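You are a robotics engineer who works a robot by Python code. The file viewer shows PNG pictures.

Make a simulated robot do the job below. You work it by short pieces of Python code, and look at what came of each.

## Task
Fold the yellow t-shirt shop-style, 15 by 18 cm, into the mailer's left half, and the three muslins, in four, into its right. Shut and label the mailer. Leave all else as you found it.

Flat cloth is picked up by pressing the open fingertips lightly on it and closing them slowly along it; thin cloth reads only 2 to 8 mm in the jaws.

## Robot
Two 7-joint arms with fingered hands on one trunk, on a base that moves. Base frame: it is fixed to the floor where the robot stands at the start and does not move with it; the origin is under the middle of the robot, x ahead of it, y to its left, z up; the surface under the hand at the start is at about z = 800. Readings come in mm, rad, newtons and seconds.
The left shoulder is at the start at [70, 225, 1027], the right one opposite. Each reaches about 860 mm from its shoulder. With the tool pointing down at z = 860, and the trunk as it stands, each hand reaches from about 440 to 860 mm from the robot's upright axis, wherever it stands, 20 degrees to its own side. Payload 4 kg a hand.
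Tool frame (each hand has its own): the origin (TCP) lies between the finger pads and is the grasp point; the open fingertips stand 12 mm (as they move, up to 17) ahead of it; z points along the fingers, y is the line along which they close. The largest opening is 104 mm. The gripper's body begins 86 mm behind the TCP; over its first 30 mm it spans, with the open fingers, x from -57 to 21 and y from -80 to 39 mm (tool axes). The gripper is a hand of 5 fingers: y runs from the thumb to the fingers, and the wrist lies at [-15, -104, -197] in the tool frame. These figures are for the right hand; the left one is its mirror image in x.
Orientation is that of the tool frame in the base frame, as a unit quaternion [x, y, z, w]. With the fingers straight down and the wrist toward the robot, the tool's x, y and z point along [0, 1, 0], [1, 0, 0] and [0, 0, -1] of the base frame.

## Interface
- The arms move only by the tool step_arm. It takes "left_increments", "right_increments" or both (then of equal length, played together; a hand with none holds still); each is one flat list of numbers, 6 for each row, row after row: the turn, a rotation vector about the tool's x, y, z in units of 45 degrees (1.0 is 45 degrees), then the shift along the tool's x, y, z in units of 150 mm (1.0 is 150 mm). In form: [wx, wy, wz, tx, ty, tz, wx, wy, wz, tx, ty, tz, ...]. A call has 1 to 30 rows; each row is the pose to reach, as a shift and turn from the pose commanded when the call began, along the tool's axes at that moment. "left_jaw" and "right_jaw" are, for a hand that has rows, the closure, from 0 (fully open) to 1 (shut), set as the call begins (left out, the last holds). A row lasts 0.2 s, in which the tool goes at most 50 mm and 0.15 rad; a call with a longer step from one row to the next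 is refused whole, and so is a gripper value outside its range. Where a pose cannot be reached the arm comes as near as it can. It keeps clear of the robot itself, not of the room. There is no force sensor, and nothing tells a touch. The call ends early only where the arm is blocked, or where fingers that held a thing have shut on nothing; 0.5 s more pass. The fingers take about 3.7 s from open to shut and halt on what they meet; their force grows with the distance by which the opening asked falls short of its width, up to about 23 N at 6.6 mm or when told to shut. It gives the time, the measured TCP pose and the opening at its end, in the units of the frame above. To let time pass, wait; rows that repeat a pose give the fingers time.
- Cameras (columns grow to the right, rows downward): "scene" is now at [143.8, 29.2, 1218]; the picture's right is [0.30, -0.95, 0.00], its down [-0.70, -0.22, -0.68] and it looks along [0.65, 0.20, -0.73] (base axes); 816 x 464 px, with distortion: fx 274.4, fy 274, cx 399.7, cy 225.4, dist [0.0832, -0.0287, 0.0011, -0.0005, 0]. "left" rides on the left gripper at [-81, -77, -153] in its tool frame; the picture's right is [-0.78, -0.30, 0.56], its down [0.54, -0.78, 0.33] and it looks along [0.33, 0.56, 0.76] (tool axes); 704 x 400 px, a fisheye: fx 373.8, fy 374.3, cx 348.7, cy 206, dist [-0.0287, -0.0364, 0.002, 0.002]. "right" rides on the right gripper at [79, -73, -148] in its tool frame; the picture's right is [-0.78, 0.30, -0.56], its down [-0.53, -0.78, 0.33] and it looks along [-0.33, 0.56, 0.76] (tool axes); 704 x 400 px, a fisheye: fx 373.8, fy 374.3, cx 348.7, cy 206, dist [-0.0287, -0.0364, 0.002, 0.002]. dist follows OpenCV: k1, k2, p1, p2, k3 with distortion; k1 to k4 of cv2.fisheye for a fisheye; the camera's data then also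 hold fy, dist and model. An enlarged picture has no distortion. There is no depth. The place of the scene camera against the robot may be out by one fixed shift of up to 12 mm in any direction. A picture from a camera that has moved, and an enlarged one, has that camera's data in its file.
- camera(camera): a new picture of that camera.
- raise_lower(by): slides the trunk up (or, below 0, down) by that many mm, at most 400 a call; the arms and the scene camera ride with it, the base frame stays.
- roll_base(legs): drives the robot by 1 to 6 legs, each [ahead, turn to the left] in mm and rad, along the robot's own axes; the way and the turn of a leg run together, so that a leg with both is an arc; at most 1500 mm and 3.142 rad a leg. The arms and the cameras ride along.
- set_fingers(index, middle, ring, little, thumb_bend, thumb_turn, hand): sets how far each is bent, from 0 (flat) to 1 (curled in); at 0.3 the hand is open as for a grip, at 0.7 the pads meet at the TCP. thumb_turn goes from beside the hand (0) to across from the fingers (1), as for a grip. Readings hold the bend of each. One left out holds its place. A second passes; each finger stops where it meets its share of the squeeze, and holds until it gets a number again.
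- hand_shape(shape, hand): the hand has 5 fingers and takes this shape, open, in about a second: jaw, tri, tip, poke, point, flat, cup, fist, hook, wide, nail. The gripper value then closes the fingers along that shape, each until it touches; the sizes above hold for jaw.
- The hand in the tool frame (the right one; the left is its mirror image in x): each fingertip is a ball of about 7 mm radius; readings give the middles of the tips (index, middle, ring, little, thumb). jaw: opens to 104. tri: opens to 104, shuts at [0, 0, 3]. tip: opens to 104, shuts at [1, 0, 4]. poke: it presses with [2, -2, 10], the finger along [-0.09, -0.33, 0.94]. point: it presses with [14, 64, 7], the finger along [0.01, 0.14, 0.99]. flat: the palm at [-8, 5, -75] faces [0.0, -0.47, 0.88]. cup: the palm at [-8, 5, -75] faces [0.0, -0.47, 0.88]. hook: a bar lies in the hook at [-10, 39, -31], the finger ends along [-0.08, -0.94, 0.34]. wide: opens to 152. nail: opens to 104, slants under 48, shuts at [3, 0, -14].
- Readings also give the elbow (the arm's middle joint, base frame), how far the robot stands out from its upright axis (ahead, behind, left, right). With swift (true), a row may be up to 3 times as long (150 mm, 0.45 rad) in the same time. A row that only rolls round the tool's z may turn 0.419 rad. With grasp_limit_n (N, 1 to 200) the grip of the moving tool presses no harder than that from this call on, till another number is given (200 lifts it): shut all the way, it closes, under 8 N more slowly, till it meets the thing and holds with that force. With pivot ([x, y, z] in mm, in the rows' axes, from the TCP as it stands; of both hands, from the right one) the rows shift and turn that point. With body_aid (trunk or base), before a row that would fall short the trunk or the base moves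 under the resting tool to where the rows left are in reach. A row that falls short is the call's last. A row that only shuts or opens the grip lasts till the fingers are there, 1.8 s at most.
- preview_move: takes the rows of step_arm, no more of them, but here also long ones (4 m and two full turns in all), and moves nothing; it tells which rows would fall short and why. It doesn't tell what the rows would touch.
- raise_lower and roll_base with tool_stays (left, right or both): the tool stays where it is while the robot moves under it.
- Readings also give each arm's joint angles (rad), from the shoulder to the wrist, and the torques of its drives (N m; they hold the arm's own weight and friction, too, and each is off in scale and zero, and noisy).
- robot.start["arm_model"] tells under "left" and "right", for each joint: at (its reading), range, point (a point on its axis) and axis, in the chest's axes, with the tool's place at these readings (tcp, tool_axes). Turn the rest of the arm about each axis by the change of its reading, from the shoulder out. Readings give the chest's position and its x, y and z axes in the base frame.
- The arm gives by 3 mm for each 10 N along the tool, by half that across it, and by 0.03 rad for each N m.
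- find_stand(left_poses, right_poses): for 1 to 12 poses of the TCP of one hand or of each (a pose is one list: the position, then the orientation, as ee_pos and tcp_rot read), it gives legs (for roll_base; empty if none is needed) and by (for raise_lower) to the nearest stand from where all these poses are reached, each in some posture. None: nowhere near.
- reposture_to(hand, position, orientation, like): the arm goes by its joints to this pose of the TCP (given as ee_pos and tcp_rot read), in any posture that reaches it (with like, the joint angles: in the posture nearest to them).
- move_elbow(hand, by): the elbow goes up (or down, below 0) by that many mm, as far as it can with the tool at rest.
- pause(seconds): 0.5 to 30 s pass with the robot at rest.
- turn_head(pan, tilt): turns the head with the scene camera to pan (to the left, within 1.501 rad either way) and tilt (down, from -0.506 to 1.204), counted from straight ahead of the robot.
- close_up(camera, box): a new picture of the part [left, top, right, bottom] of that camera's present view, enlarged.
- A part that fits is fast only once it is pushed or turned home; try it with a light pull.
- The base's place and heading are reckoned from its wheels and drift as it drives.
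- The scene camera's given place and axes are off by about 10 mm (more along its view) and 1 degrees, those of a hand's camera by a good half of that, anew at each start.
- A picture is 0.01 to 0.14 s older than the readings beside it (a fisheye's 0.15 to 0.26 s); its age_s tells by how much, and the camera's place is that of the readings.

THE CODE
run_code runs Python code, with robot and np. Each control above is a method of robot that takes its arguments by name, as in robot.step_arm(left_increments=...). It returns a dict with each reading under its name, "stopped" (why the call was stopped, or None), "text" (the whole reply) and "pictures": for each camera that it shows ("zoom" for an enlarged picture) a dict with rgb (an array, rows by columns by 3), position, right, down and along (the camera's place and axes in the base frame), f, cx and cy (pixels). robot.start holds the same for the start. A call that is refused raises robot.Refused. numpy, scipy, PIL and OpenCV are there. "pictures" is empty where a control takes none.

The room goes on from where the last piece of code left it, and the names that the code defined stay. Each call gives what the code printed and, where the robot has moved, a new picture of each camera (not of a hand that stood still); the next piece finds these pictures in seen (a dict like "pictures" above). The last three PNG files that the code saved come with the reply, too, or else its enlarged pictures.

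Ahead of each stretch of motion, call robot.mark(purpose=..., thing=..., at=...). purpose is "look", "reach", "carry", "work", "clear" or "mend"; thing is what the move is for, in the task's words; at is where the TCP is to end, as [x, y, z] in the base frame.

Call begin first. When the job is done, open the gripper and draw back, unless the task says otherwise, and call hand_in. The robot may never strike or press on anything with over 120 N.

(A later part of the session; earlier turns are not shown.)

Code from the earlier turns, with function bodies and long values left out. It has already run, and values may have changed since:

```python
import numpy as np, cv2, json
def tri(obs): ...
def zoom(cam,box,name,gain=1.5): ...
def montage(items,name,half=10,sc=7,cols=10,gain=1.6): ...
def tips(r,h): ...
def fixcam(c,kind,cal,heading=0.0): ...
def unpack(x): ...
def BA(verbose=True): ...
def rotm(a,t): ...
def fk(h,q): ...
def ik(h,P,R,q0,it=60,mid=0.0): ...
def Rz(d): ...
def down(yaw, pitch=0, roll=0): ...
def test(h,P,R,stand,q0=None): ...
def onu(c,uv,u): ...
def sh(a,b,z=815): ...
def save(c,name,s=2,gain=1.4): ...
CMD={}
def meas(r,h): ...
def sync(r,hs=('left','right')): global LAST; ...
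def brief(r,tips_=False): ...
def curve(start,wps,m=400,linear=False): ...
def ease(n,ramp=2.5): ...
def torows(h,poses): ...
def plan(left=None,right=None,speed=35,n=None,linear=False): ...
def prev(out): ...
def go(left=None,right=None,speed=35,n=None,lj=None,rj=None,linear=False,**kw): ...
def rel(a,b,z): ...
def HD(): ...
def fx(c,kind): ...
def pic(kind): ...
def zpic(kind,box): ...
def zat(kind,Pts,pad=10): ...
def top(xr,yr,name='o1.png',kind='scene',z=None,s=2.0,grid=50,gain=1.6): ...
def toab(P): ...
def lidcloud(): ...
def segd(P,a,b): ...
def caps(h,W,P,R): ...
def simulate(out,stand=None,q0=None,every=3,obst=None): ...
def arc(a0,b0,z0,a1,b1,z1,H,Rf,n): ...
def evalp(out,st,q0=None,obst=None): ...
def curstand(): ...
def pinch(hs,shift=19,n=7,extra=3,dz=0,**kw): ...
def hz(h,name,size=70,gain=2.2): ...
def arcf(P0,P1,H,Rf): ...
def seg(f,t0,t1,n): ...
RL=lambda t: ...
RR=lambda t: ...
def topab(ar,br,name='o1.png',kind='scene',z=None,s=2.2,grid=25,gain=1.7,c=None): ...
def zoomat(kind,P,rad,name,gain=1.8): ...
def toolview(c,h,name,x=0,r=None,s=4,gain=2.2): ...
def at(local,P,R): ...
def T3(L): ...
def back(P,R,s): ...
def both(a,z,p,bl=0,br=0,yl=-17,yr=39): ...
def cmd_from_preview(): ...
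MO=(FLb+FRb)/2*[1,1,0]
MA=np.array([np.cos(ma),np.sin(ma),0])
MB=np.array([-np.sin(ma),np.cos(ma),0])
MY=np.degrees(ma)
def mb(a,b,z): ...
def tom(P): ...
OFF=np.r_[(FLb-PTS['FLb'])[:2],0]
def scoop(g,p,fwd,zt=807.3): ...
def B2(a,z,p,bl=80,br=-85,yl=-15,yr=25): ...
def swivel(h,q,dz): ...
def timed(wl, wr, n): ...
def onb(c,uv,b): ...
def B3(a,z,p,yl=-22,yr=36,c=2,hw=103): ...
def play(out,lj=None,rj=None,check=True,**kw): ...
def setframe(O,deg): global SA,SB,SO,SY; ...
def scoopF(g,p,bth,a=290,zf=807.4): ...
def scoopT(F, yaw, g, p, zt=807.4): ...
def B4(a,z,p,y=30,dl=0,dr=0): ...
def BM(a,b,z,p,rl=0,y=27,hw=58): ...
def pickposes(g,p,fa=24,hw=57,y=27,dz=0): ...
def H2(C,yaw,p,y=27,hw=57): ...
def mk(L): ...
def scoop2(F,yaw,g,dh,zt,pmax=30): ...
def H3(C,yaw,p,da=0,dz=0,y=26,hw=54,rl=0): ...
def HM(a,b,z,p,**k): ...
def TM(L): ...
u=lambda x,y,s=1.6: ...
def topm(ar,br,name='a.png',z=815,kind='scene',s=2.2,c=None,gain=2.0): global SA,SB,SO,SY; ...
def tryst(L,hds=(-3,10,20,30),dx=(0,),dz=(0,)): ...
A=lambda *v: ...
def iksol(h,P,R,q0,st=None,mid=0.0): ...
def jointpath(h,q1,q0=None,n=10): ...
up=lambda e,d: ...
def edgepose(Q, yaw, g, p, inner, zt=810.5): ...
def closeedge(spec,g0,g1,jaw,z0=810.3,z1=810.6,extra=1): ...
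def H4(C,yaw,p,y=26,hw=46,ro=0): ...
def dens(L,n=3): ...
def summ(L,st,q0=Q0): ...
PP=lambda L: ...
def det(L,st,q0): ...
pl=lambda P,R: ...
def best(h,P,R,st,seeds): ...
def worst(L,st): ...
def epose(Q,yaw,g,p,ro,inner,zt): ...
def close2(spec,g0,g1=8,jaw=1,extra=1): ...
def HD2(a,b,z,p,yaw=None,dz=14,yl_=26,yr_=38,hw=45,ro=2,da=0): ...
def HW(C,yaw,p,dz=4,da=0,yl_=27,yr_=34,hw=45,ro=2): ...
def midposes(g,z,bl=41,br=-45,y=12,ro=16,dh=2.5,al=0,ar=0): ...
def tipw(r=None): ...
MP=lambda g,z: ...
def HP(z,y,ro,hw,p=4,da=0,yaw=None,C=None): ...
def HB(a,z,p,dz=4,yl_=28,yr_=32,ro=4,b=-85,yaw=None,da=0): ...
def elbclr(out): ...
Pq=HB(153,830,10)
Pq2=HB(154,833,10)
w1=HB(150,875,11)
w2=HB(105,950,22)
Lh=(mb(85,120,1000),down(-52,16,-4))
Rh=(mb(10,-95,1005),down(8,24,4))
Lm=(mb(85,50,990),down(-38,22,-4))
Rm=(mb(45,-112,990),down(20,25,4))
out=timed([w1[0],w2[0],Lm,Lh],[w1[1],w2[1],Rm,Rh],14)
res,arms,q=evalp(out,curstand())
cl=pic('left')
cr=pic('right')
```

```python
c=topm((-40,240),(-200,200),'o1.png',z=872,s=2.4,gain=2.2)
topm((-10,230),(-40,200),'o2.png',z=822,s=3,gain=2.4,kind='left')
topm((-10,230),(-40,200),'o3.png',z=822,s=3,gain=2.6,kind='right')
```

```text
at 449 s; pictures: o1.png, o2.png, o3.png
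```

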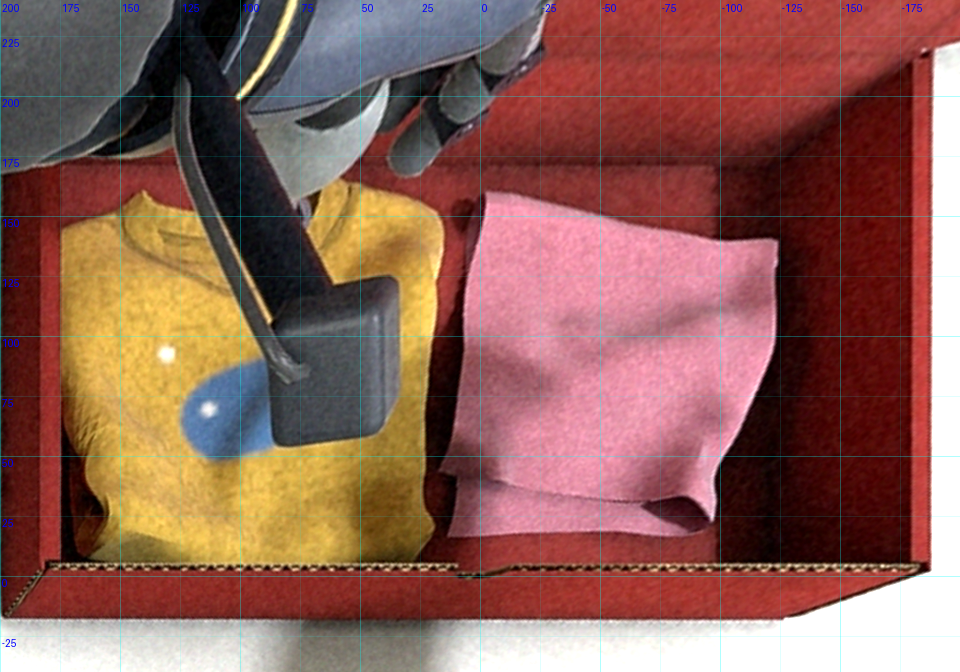

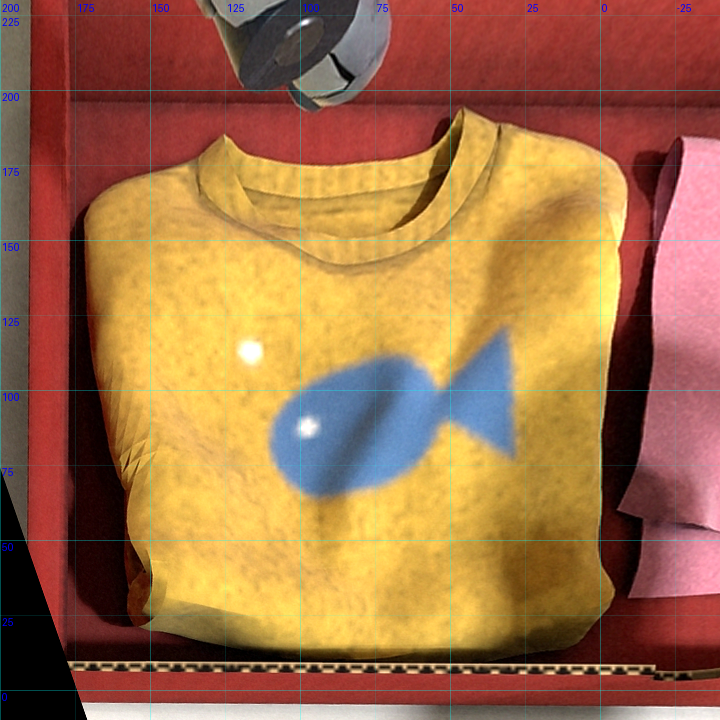

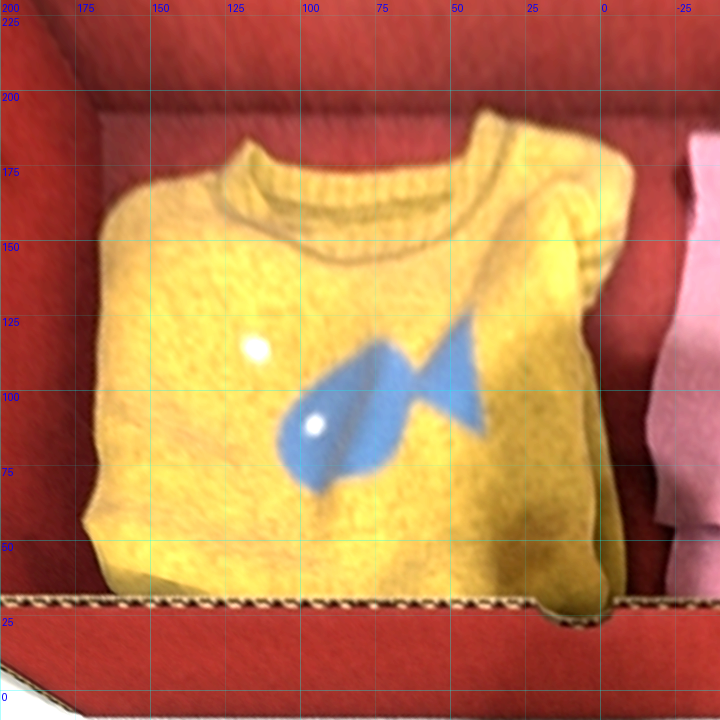

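```python
MO=MO+4*MA-1.5*MB; print(MO,OFF)
Rl=down(MY-24,8,-2)
Pa=(mb(156,6,870),Rl); Pb=(mb(156,6,832),Rl)
out=plan(left=[(mb(120,50,935),down(-34,14,-3)),Pa,Pb],speed=30)
q=simulate(out); print(prev(out)[:400])
```

```text
[445.756 109.514   0.   ] [-4.11   5.126  0.   ]
 2 | l e0 m0.43(q4) elb[ 590.  596. 1102.] clr 58 palm-lid
 5 | l e0 m0.52(q6) elb[ 563.  528. 1078.] clr 20 palm-lid
 8 | l e0 m0.51(q2) elb[ 535.  497. 1056.] clr 5 palm-lid
 9 | l e0 m0.51(q2) elb[ 533.  497. 1053.] clr 5 palm-lid
every row is in reach
left fingertips at the last pose, as now bent (base frame): [[616.0, 120.0, 832.0], [622.0, 136.0, 831.0], [627.0, 151.0, 835.0], [632.0, 166.0, 846.0], [581.0, 138.0, 827.0]]
at 449 s; pictures: scene
```

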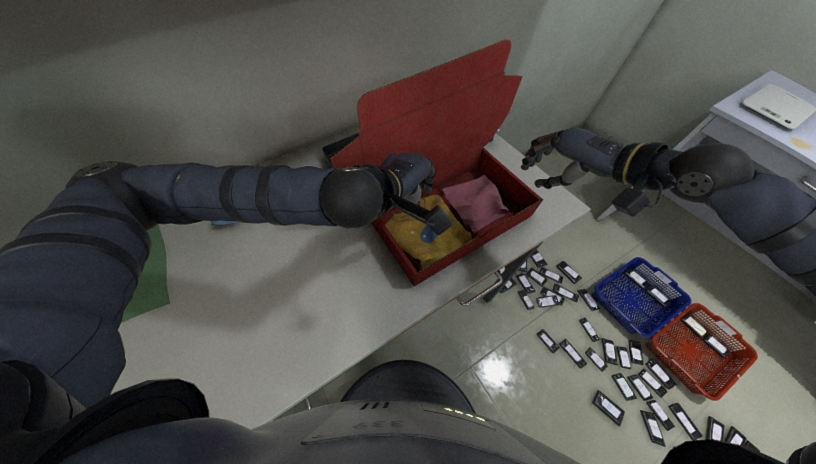

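```python
OFF=OFF+4*MA-1.5*MB
Rl=down(MY-24,12,-2)
Pa=(mb(149,5,865),Rl); Pb=(mb(149,5,830),Rl)
robot.mark(purpose='work',thing='yellow t-shirt',at=[float(v) for v in Pb[0]])
go(left=[(mb(118,50,935),down(-34,15,-3)),Pa,Pb],speed=28,lj=0.97,tips_=True)
zl=hz('left','l.png',150); topm((-10,230),(-60,200),'o3.png',z=822,s=3,gain=2.6,kind='right')
```

```text
t=451.7 stopped=None base=[114.5, 467.2, -0.545] chest z=1235.0
 left: [592.5 130.  830.2] err [-0.9 -0.3  0.2] rot err 0.2 w=2.8 q=[ 0.96  0.1  -1.51  1.38  0.12 -1.43  1.65] elbow=[528.0, 496.0, 1048.0]
    tips [[-6.3, 9.4, 4.9], [10.7, 9.2, 3.0], [26.9, 10.1, -0.7], [42.9, 11.3, -12.3], [-0.1, -9.1, 2.9]] bend [0.68, 0.69, 0.68, 0.69, 0.69, 1.0]
 right: [ 461.2   17.3 1005.4] err [-0.4  0.1  0.4] rot err 0.3 w=25.5 q=[ 0.62  1.17 -0.75  2.02  1.33 -0.56 -0.03] elbow=[-18.0, -64.0, 1129.0]
    tips [[6.7, 20.2, 3.3], [-10.7, 20.2, 4.4], [-26.8, 19.7, 1.3], [-41.9, 22.2, -12.2], [0.4, -20.2, 3.2]] bend [0.6, 0.6, 0.6, 0.6, 0.6, 1.0]
  >> left joints allow a turn about the tool's z of: [1.396, -0.873]
at 452 s; pictures: scene, left, l.png, o3.png
```

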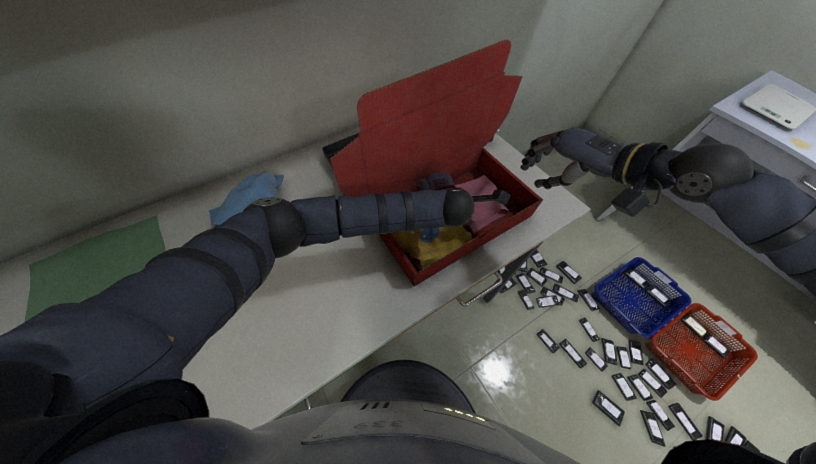

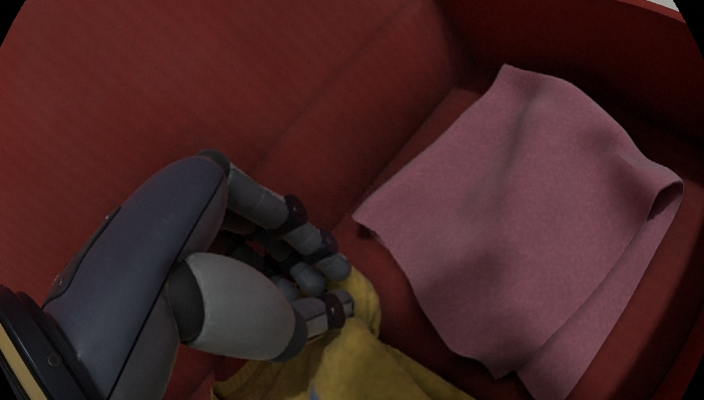

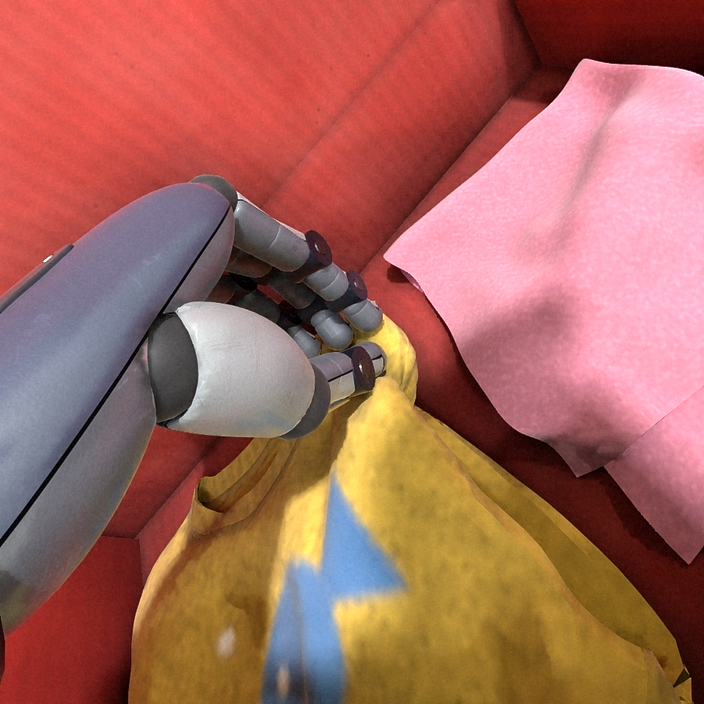

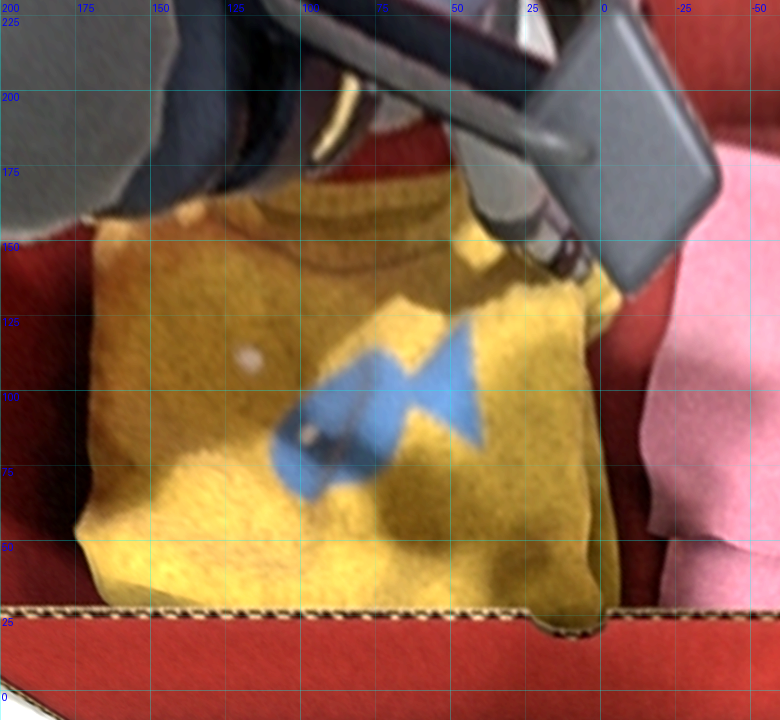

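```python
go(left=[(mb(150,3,822),Rl)],n=2,tips_=True)
zl=hz('left','l.png',150)
```

```text
t=452.6 stopped=None base=[114.5, 467.2, -0.545] chest z=1235.0
 left: [594.1 127.9 823.3] err [-0.5 -0.5  1.3] rot err 0.2 w=2.8 q=[ 0.96  0.09 -1.51  1.35  0.11 -1.41  1.65] elbow=[525.0, 494.0, 1046.0]
    tips [[-6.3, 9.4, 4.9], [10.7, 9.2, 3.0], [26.9, 10.1, -0.7], [42.9, 11.3, -12.3], [-0.1, -9.1, 2.9]] bend [0.68, 0.69, 0.68, 0.69, 0.69, 1.0]
 right: [ 461.1   17.3 1005.7] err [-0.5  0.1  0.7] rot err 0.3 w=25.5 q=[ 0.62  1.17 -0.75  2.02  1.33 -0.56 -0.03] elbow=[-18.0, -64.0, 1130.0]
    tips [[6.7, 20.2, 3.3], [-10.7, 20.2, 4.4], [-26.8, 19.7, 1.3], [-41.9, 22.2, -12.2], [0.4, -20.2, 3.2]] bend [0.6, 0.6, 0.6, 0.6, 0.6, 1.0]
  >> left joints allow a turn about the tool's z of: [1.396, -0.873]
at 453 s; pictures: scene, left, l.png
```

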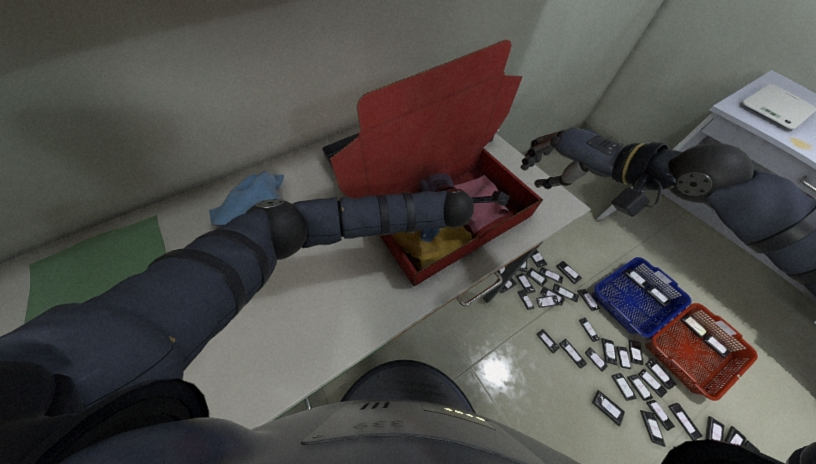

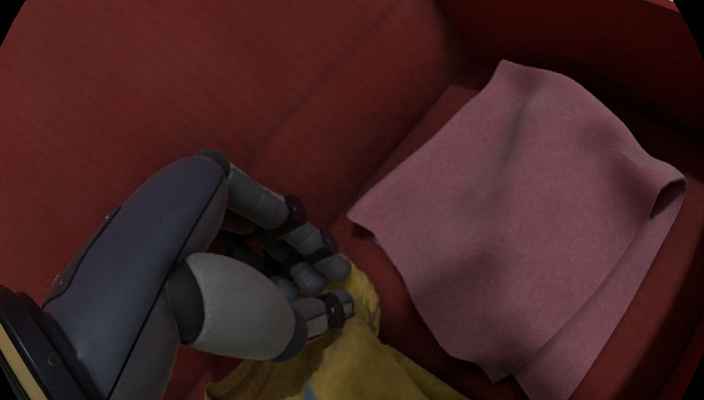

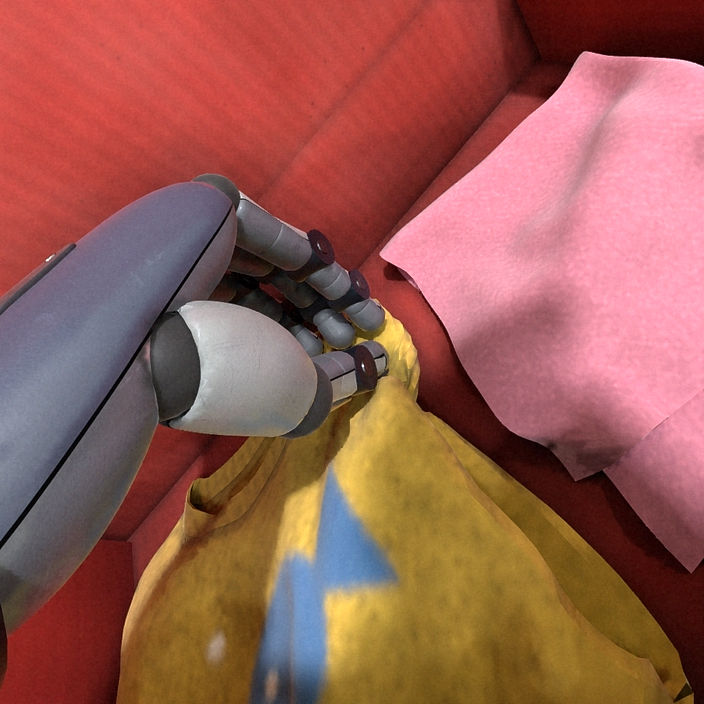

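```python
go(left=[(mb(150,16,821.5),Rl),(mb(150,30,821.5),Rl)],n=7,tips_=False)
zl=hz('left','l.png',170)
robot.mark(purpose='clear',thing='yellow t-shirt',at=[float(v) for v in mb(110,95,975)])
go(left=[(mb(149,30,850),Rl),(mb(130,55,915),down(-30,15,-3)),(mb(95,118,990),down(-50,16,-4))],speed=30)
topm((-10,230),(-40,200),'o2.png',z=822,s=3,gain=2.4,kind='left')
topm((-10,230),(-40,200),'o3.png',z=822,s=3,gain=2.6,kind='right')
```

```text
t=454.3 stopped=None base=[114.5, 467.2, -0.545] chest z=1235.0
 left: [590.6 155.  822.1] err [-1.1 -0.2  0.6] rot err 0.2 w=3.1 q=[ 0.93  0.17 -1.52  1.46  0.09 -1.45  1.66] elbow=[533.0, 519.0, 1040.0]
 right: [ 461.1   17.3 1005.6] err [-0.5  0.1  0.6] rot err 0.3 w=25.5 q=[ 0.62  1.17 -0.75  2.02  1.33 -0.56 -0.03] elbow=[-18.0, -64.0, 1130.0]
  >> left joints allow a turn about the tool's z of: [1.396, -1.222]
t=457.2 stopped=None base=[114.5, 467.2, -0.545] chest z=1235.6
 left: [527.2 237.3 990.6] err [-0.5  0.4  0.6] rot err 0.3 w=3.5 q=[ 1.14  0.62 -1.44  2.26  0.35 -1.34  1.32] elbow=[598.0, 646.0, 1121.0]
 right: [ 461.1   17.4 1005.6] err [-0.5  0.2  0.6] rot err 0.3 w=25.5 q=[ 0.62  1.17 -0.75  2.02  1.33 -0.56 -0.03] elbow=[-18.0, -64.0, 1130.0]
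  >> left joints allow a turn about the tool's z of: [1.047, -1.571]
at 457 s; pictures: scene, left, l.png, o2.png, o3.png
```

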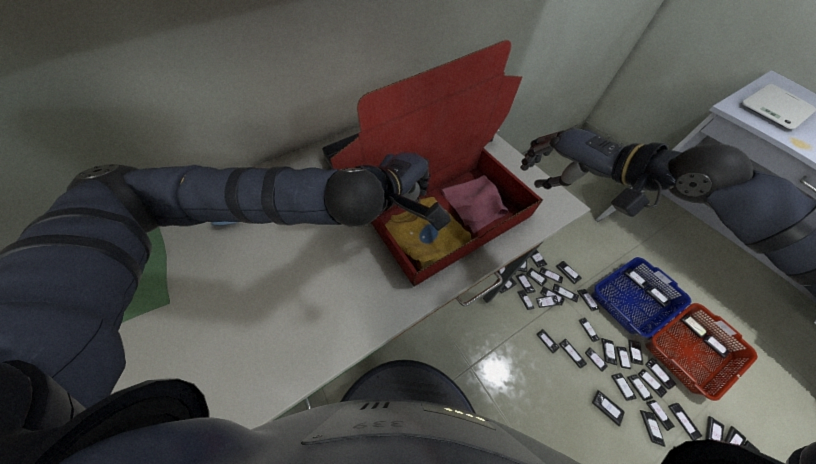

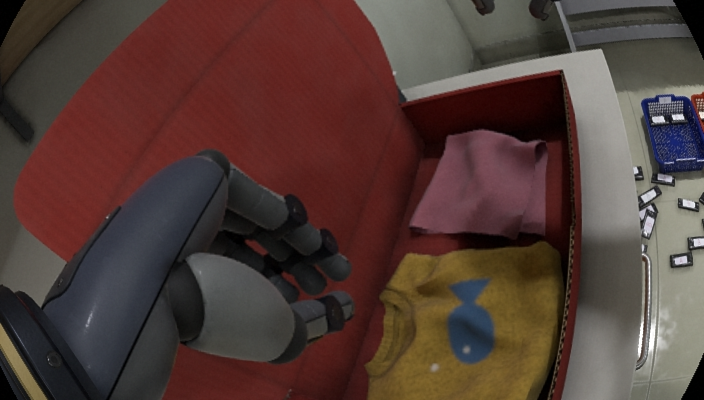

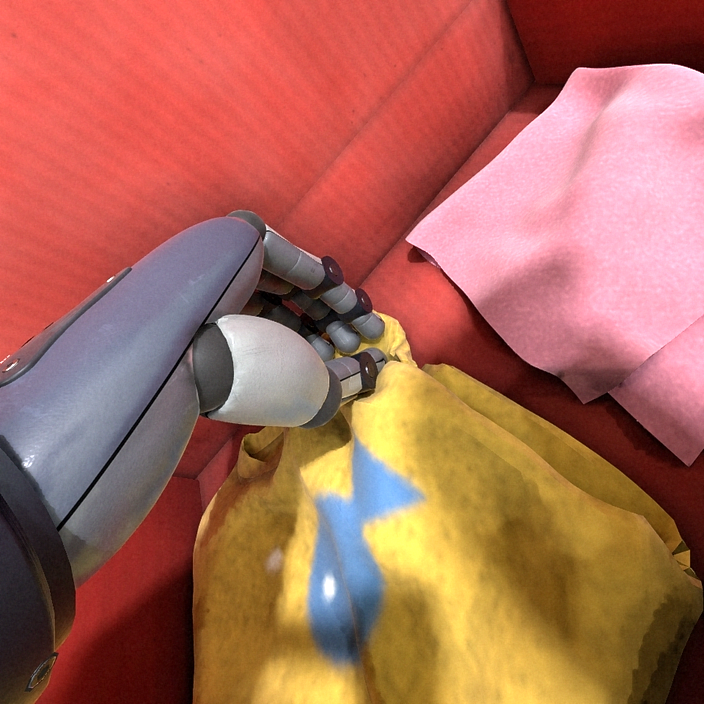

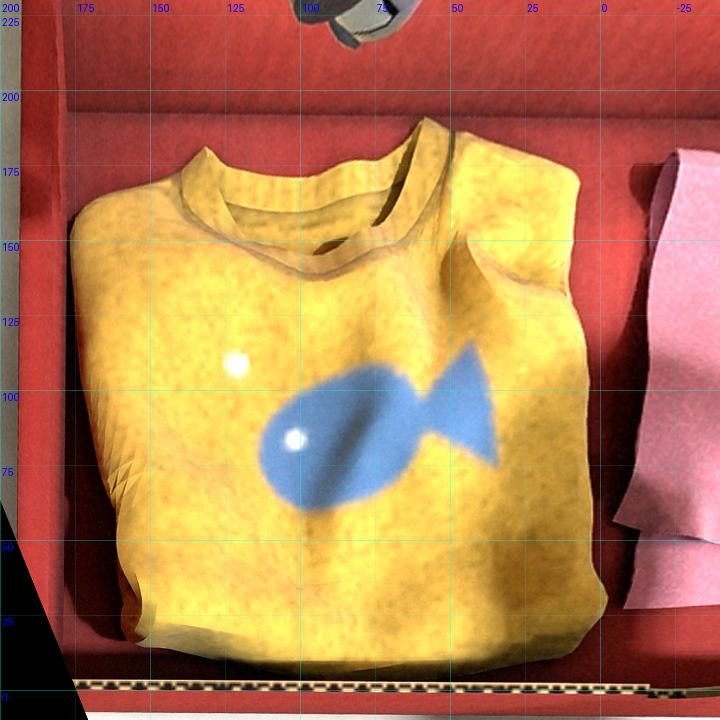

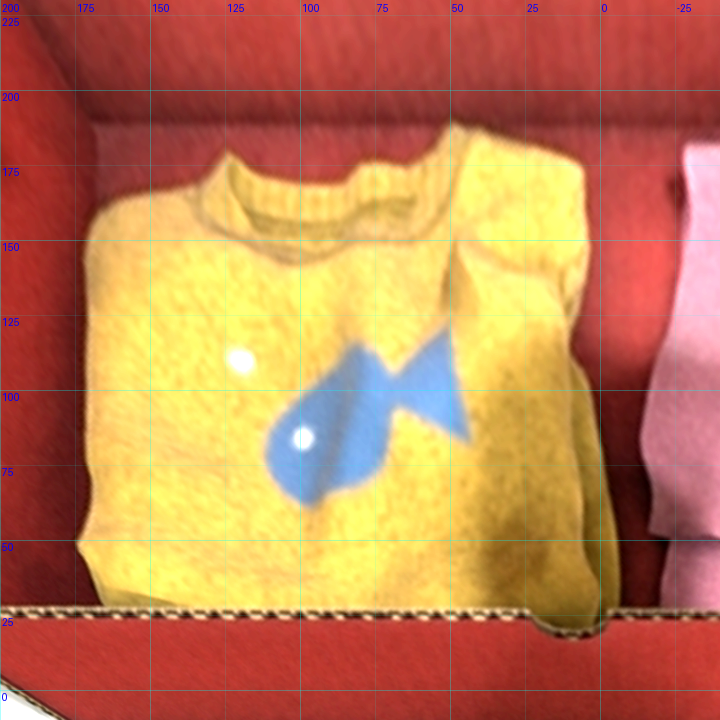

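```python
robot.mark(purpose='reach',thing='green muslin',at=[660,840,815])
r=robot.move_elbow(hand='left',by=-130); LAST=r; brief(r)
r=robot.roll_base(legs=[[-90,-0.36],[0,0.89]]); sync(r); brief(r); print(curstand())
c=top((560,1000),(440,1120),'o1.png',s=1.6)
```

```text
t=458.5 stopped=None base=[114.5, 467.2, -0.545] chest z=1236.2
 left: [526.6 237.  990.7] err [-1.1  0.1  0.7] rot err 0.2 w=3.5 q=[ 0.61  0.42 -0.89  2.25  0.22 -1.49  0.81] elbow=[510.0, 633.0, 991.0]
 right: [ 460.8   17.2 1005.8] err [-0.8  0.   0.8] rot err 0.3 w=25.5 q=[ 0.62  1.17 -0.75  2.02  1.33 -0.56 -0.03] elbow=[-18.0, -64.0, 1130.0]
t=462.4 stopped=None base=[49.7, 528.8, 0.0] chest z=1236.1
 left: [519.2 543.2 990.1] err [0. 0. 0.] rot err 0.0 w=3.5 q=[ 0.61  0.42 -0.89  2.26  0.21 -1.49  0.81] elbow=[300.1, 875.0, 990.0]
 right: [ 576.   321.9 1005.4] err [0. 0. 0.] rot err 0.0 w=25.5 q=[ 0.62  1.17 -0.75  2.02  1.33 -0.56 -0.03] elbow=[208.9, 6.0, 1130.0]
(44.8, 528.6, np.float64(-0.005729577932209639), 1236.1)
at 462 s; pictures: scene, right, left, o1.png
```

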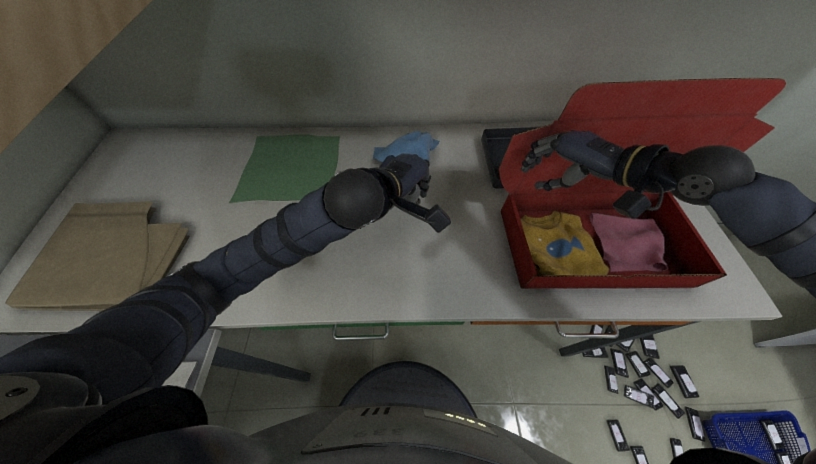

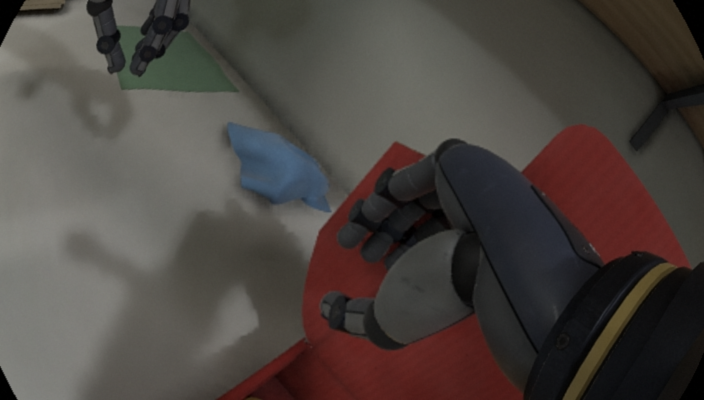

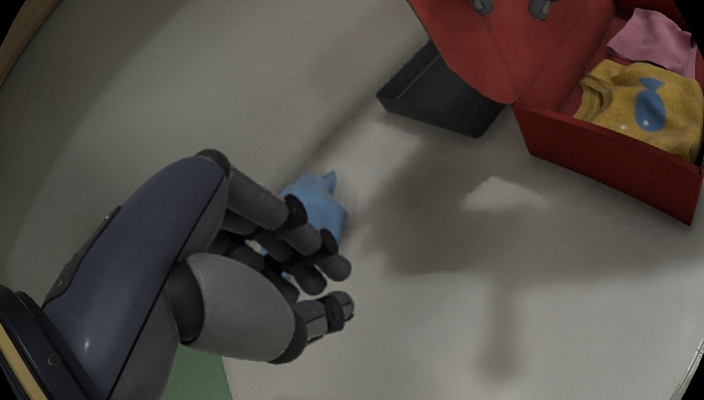

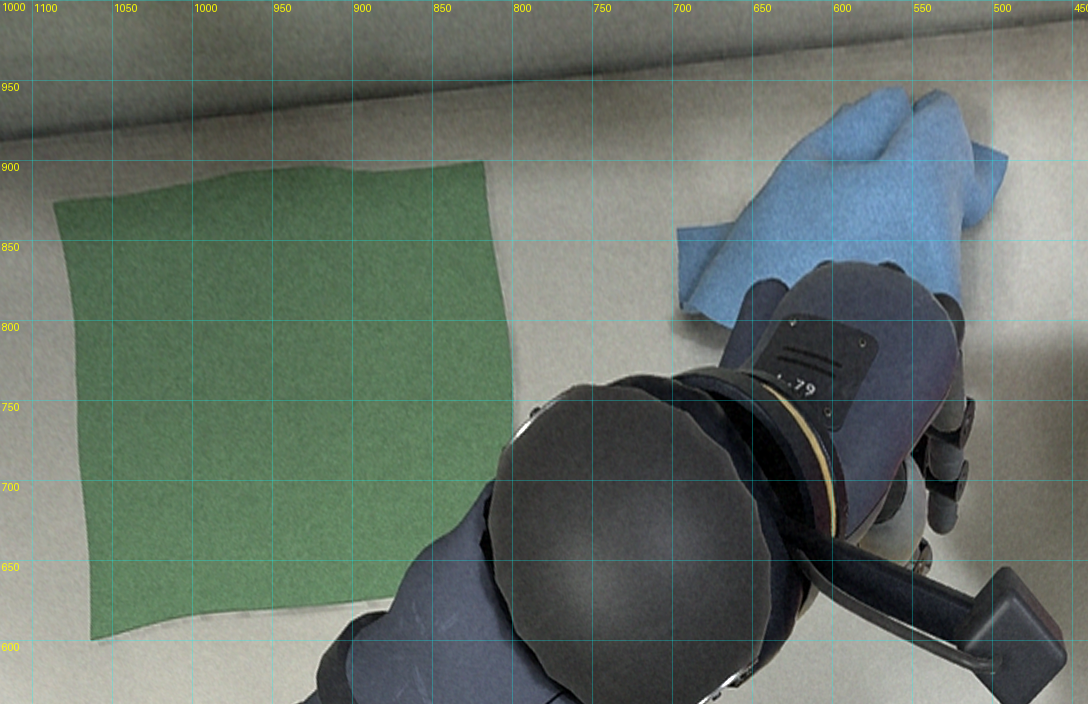

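```python
Rs=down(-25,-1.3,0)
S=[(A(683,840,811),Rs),(A(592,800,811),Rs),(A(515,670,811),Rs),(A(478,527,811),down(-28,-1.3,0))]
o1=plan(left=[(A(590,720,930),down(-25,8,-2)),(A(678,832,850),Rs),S[0]])
res,arms,q=evalp(o1,curstand()); print(res,q)
res,arms,q2=evalp({'left':[x[0] for x in dens([(s,) for s in S],4)]},curstand(),q0=q); print(res,q2)
for nm,(xl,xr) in (('left far',(655,440)),('left near',(440,655))):
  for yw in (80,72):
    Lp=lambda y,z:(A(xl,y,z),down(-yw,0,0)); Rp=lambda y,z:(A(xr,y,z),down(yw,0,0))
    seq=[((A(478,527,850),down(-28,0,0)),CMD['right']),(Lp(640,870),(A(520,470,960),down(55,12,0))),(Lp(625,812),Rp(625,812)),(Lp(625,960),Rp(625,960))]
    res,arms,q3=evalp(mk(dens(seq,5)),curstand(),q0={'left':q2['left']}); print(nm,yw,res,arms,q3)
    for nm2,s2 in (('to -y',[(720,950),(680,915),(545,830)]),('to +y',[(520,950),(560,915),(690,830)])):
        res,arms,q4=evalp(mk(dens([seq[-1]]+[(Lp(*v),Rp(*v)) for v in s2],4)),curstand(),q0=q3); print('    ',nm2,res,arms)
```

```text
{'left': [0, (0.26, 4), (108, 'fore-cab')]} {'left': array([ 0.737,  0.721, -0.813,  1.189,  1.109, -0.852, -0.227])}
{'left': [0, (0.54, 4), (114, 'upper-cab')]} {'left': array([ 0.44 ,  0.379, -1.046,  1.93 ,  0.21 , -1.294,  0.654])}
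left far 80 {'left': [0, (0.49, 4), (57, 'upper-cab')], 'right': [0, (0.41, 4), (27, 'palm-lid')]} (72, 'cam-palm') {'left': array([ 1.106,  0.475, -0.984,  1.246,  1.522, -1.297, -0.818]), 'right': array([ 0.972,  0.284, -1.194,  1.938,  1.037, -1.273,  0.056])}
     to -y {'left': [0, (0.64, 2), (55, 'upper-cab')], 'right': [0, (0.42, 2), (114, 'fore-lid')]} (74, 'cam-palm')
     to +y {'left': [0, (0.66, 2), (57, 'upper-cab')], 'right': [0, (0.41, 4), (98, 'upper-lid')]} (74, 'cam-palm')
left far 72 {'left': [0, (0.49, 4), (61, 'upper-cab')], 'right': [0, (0.41, 4), (27, 'palm-lid')]} (60, 'cam-palm') {'left': array([ 1.075,  0.502, -0.969,  1.328,  1.436, -1.243, -0.641]), 'right': array([ 0.932,  0.272, -1.177,  1.981,  0.91 , -1.325,  0.213])}
     to -y {'left': [0, (0.67, 2), (60, 'upper-cab')], 'right': [0, (0.41, 2), (115, 'fore-lid')]} (64, 'cam-palm')
     to +y {'left': [0, (0.69, 2), (61, 'upper-cab')], 'right': [0, (0.36, 4), (94, 'upper-lid')]} (64, 'cam-palm')
left near 80 {'left': [0, (0.33, 4), (77, 'fore-cab')], 'right': [0, (0.32, 2), (27, 'palm-lid')]} (74, 'palm-cam') {'left': array([ 0.842,  0.878, -0.996,  2.178,  1.365, -1.173, -0.287]), 'right': array([ 1.228,  0.052, -1.159,  0.975,  1.433, -1.144, -0.634])}
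     to -y {'left': [0, (0.33, 4), (56, 'fore-cab')], 'right': [0, (0.13, 2), (0, 'fore-lid')]} (74, 'palm-cam')
     to +y {'left': [0, (0.33, 4), (77, 'fore-cab')], 'right': [1, (0.06, 2), (24, 'fore-lid')]} (74, 'palm-cam')
left near 72 {'left': [0, (0.28, 4), (80, 'fore-cab')], 'right': [0, (0.37, 2), (27, 'palm-lid')]} (64, 'palm-cam') {'left': array([ 0.797,  0.882, -0.964,  2.229,  1.245, -1.175, -0.111]), 'right': array([ 1.203,  0.08 , -1.155,  1.068,  1.315, -1.109, -0.425])}
     to -y {'left': [0, (0.28, 4), (56, 'fore-cab')], 'right': [0, (0.18, 2), (7, 'fore-lid')]} (64, 'palm-cam')
     to +y {'left': [0, (0.28, 4), (80, 'fore-cab')], 'right': [0, (0.17, 2), (31, 'fore-lid')]} (64, 'palm-cam')
at 462 s; pictures: none, as the robot has not moved
```

```python
robot.mark(purpose='reach',thing='green muslin',at=[683,840,811])
play(o1,lj=0.42,tips_=True); tipw()
zl=hz('left','l.png',150)
```

```text
t=465.6 stopped=None base=[49.7, 528.8, 0.0] chest z=1236.2
 left: [683.9 839.5 813.5] err [ 0.9 -0.5  2.5] rot err 0.4 w=60.5 q=[ 0.71  0.7  -0.74  1.19  1.08 -0.88 -0.25] elbow=[297.0, 956.0, 1048.0]
    tips [[-5.7, 36.4, 4.1], [11.2, 37.1, 4.9], [28.1, 37.6, 0.5], [43.0, 40.3, -12.0], [-0.5, -38.2, 2.7]] bend [0.47, 0.47, 0.47, 0.47, 0.47, 1.0]
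 right: [ 575.3  321.7 1005.8] err [-0.7 -0.2  0.4] rot err 0.1 w=25.5 q=[ 0.62  1.17 -0.75  2.02  1.33 -0.56 -0.03] elbow=[208.0, 5.0, 1130.0]
    tips [[6.7, 20.2, 3.3], [-10.7, 20.2, 4.4], [-26.8, 19.7, 1.3], [-41.9, 22.2, -12.2], [0.4, -20.2, 3.2]] bend [0.6, 0.6, 0.6, 0.6, 0.6, 1.0]
  >> left joints allow a turn about the tool's z of: [0.873, -2.269]
left [[714.4, 818.9, 808.8], [722.2, 833.9, 808.0], [729.9, 849.0, 812.5], [738.8, 861.2, 825.0], [649.1, 855.3, 811.4]]
right [[586.1, 339.4, 1011.5], [597.8, 326.6, 1009.3], [607.1, 313.2, 1010.8], [615.1, 299.1, 1023.2], [561.6, 311.4, 994.7]]
at 466 s; pictures: scene, left, l.png
```

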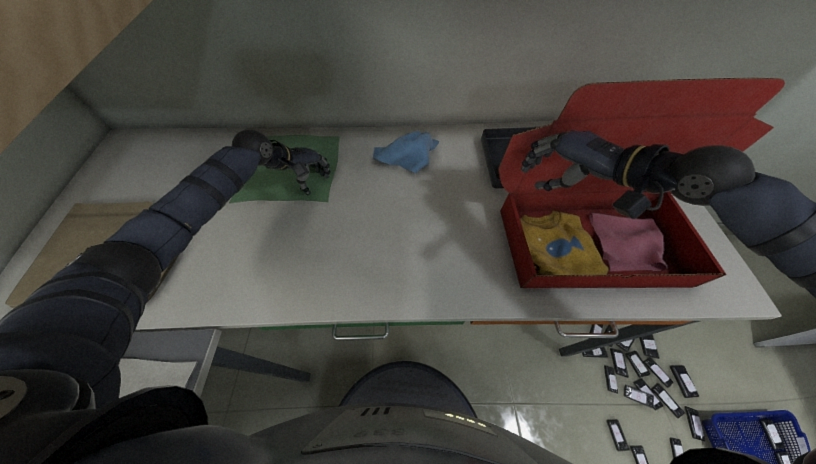

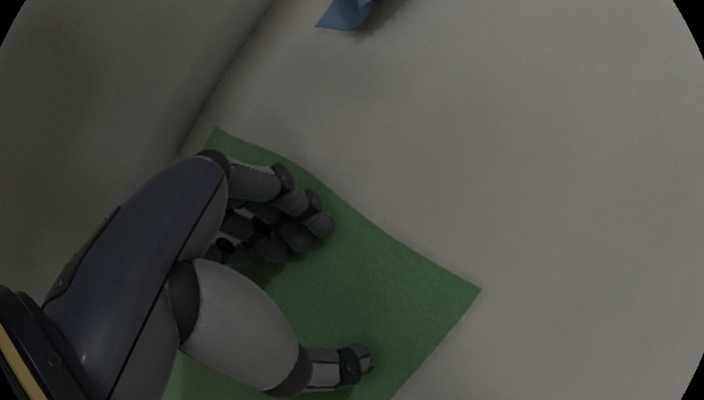

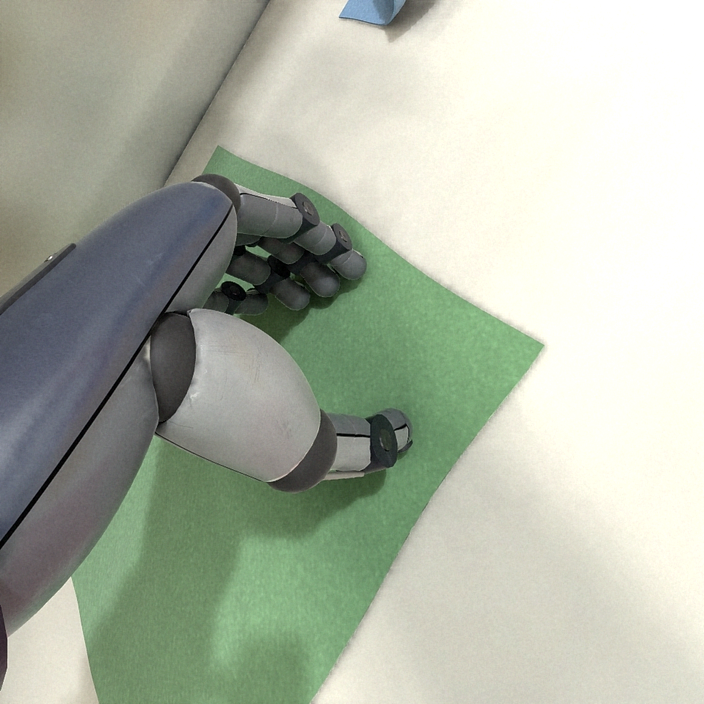

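```python
Rs=down(-25,0.9,0)
robot.mark(purpose='carry',thing='green muslin',at=[478,527,811])
go(left=[(A(682,840,810.5),Rs)],n=1,show=False)
go(left=[(A(592,800,810.5),Rs),(A(530,705,810.5),Rs)],speed=22,tips_=True); tipw()
c=top((400,900),(480,1000),'o1.png',s=1.6)
```

```text
t=469.0 stopped=None base=[49.7, 528.8, 0.0] chest z=1235.4
 left: [530.8 705.8 812.7] err [0.8 0.8 2.2] rot err 0.4 w=46.9 q=[ 0.34  0.77 -0.76  1.93  0.54 -1.    0.41] elbow=[211.0, 974.0, 1008.0]
    tips [[-5.8, 30.0, 4.3], [10.8, 32.9, 3.7], [28.7, 31.8, -0.2], [42.1, 33.9, -11.3], [-0.1, -27.5, 3.4]] bend [0.51, 0.5, 0.51, 0.51, 0.54, 1.0]
 right: [ 575.6  321.9 1005.6] err [-0.4  0.   0.2] rot err 0.1 w=25.5 q=[ 0.62  1.17 -0.75  2.02  1.33 -0.57 -0.03] elbow=[209.0, 5.0, 1130.0]
    tips [[6.7, 20.2, 3.3], [-10.7, 20.2, 4.4], [-26.8, 19.7, 1.3], [-41.9, 22.2, -12.2], [0.4, -20.2, 3.2]] bend [0.6, 0.6, 0.6, 0.6, 0.6, 1.0]
  >> left joints allow a turn about the tool's z of: [3.491, -1.92]
left [[555.5, 687.7, 808.8], [565.2, 701.5, 809.5], [571.8, 718.1, 813.4], [579.3, 729.4, 824.6], [505.9, 717.5, 808.9]]
right [[586.4, 339.6, 1011.3], [598.1, 326.8, 1009.1], [607.4, 313.4, 1010.6], [615.4, 299.3, 1023.0], [561.9, 311.6, 994.5]]
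at 469 s; pictures: scene, left, o1.png
```

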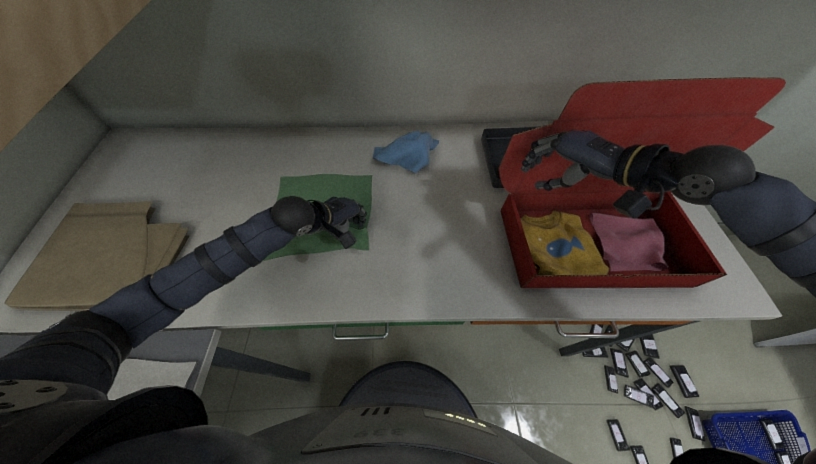

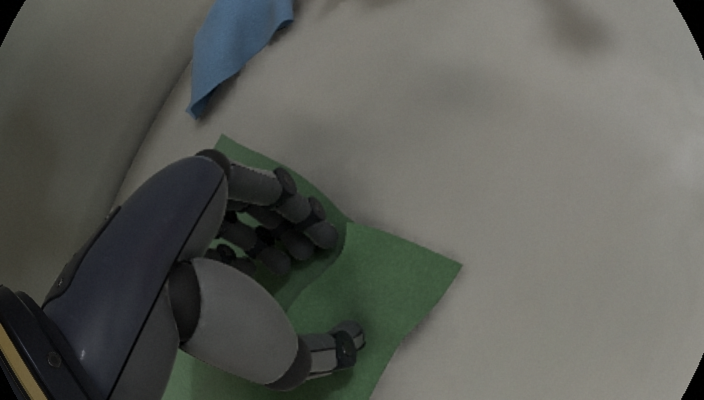

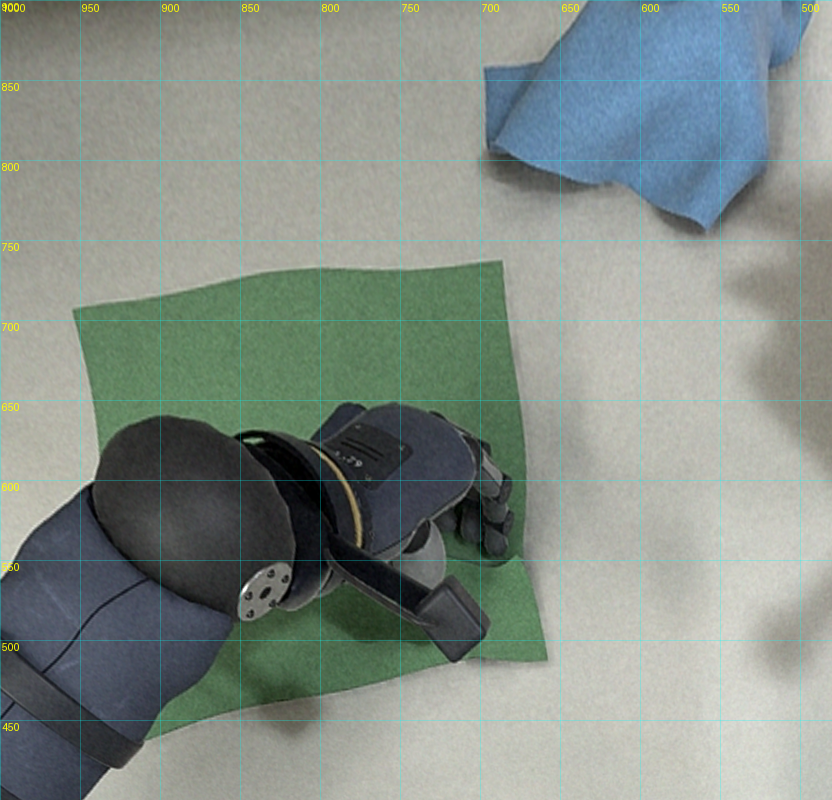

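```python
R2=down(-29,0.9,0); R3=down(-29,10,0)
Pth=A(488,533,811)+R2@np.array([0,-28,3.4])
P3=at([0,-28,3.4],Pth+[-16,-4,0.3],R3)
go(left=[(A(506,620,811),down(-27,0.9,0)),(A(488,533,811),R2),at([0,-28,3.4],Pth+[-3,-3,0.3],R3),P3],speed=20,tips_=True); tipw()
c=top((370,760),(440,830),'o1.png',s=2.0)
zl=hz('left','l.png',150)
```

```text
t=472.6 stopped=None base=[49.7, 528.8, 0.0] chest z=1235.9
 left: [472.  530.  816.6] err [0.8 0.5 0.9] rot err 0.4 w=32.5 q=[ 0.26  0.42 -0.97  2.02  0.01 -1.1   0.62] elbow=[204.0, 874.0, 941.0]
    tips [[-4.6, 23.9, 4.3], [10.9, 25.0, 4.5], [27.3, 17.7, -0.9], [43.3, 20.0, -12.0], [0.9, -22.4, 2.1]] bend [0.57, 0.57, 0.62, 0.61, 0.58, 1.0]
 right: [ 576.   322.  1005.5] err [0.  0.1 0.1] rot err 0.1 w=25.5 q=[ 0.62  1.17 -0.75  2.02  1.33 -0.56 -0.03] elbow=[208.0, 5.0, 1130.0]
    tips [[6.7, 20.2, 3.3], [-10.7, 20.2, 4.4], [-26.8, 19.7, 1.3], [-41.9, 22.2, -12.2], [0.4, -20.2, 3.2]] bend [0.6, 0.6, 0.6, 0.6, 0.6, 1.0]
  >> left joints allow a turn about the tool's z of: [4.363, -1.222]
left [[490.9, 514.1, 816.5], [499.5, 527.1, 816.6], [500.4, 545.3, 820.7], [508.5, 559.1, 832.1], [453.5, 541.4, 810.6]]
right [[586.8, 339.7, 1011.2], [598.5, 326.9, 1009.0], [607.8, 313.5, 1010.5], [615.8, 299.4, 1022.9], [562.3, 311.7, 994.4]]
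at 473 s; pictures: scene, left, o1.png, l.png
```

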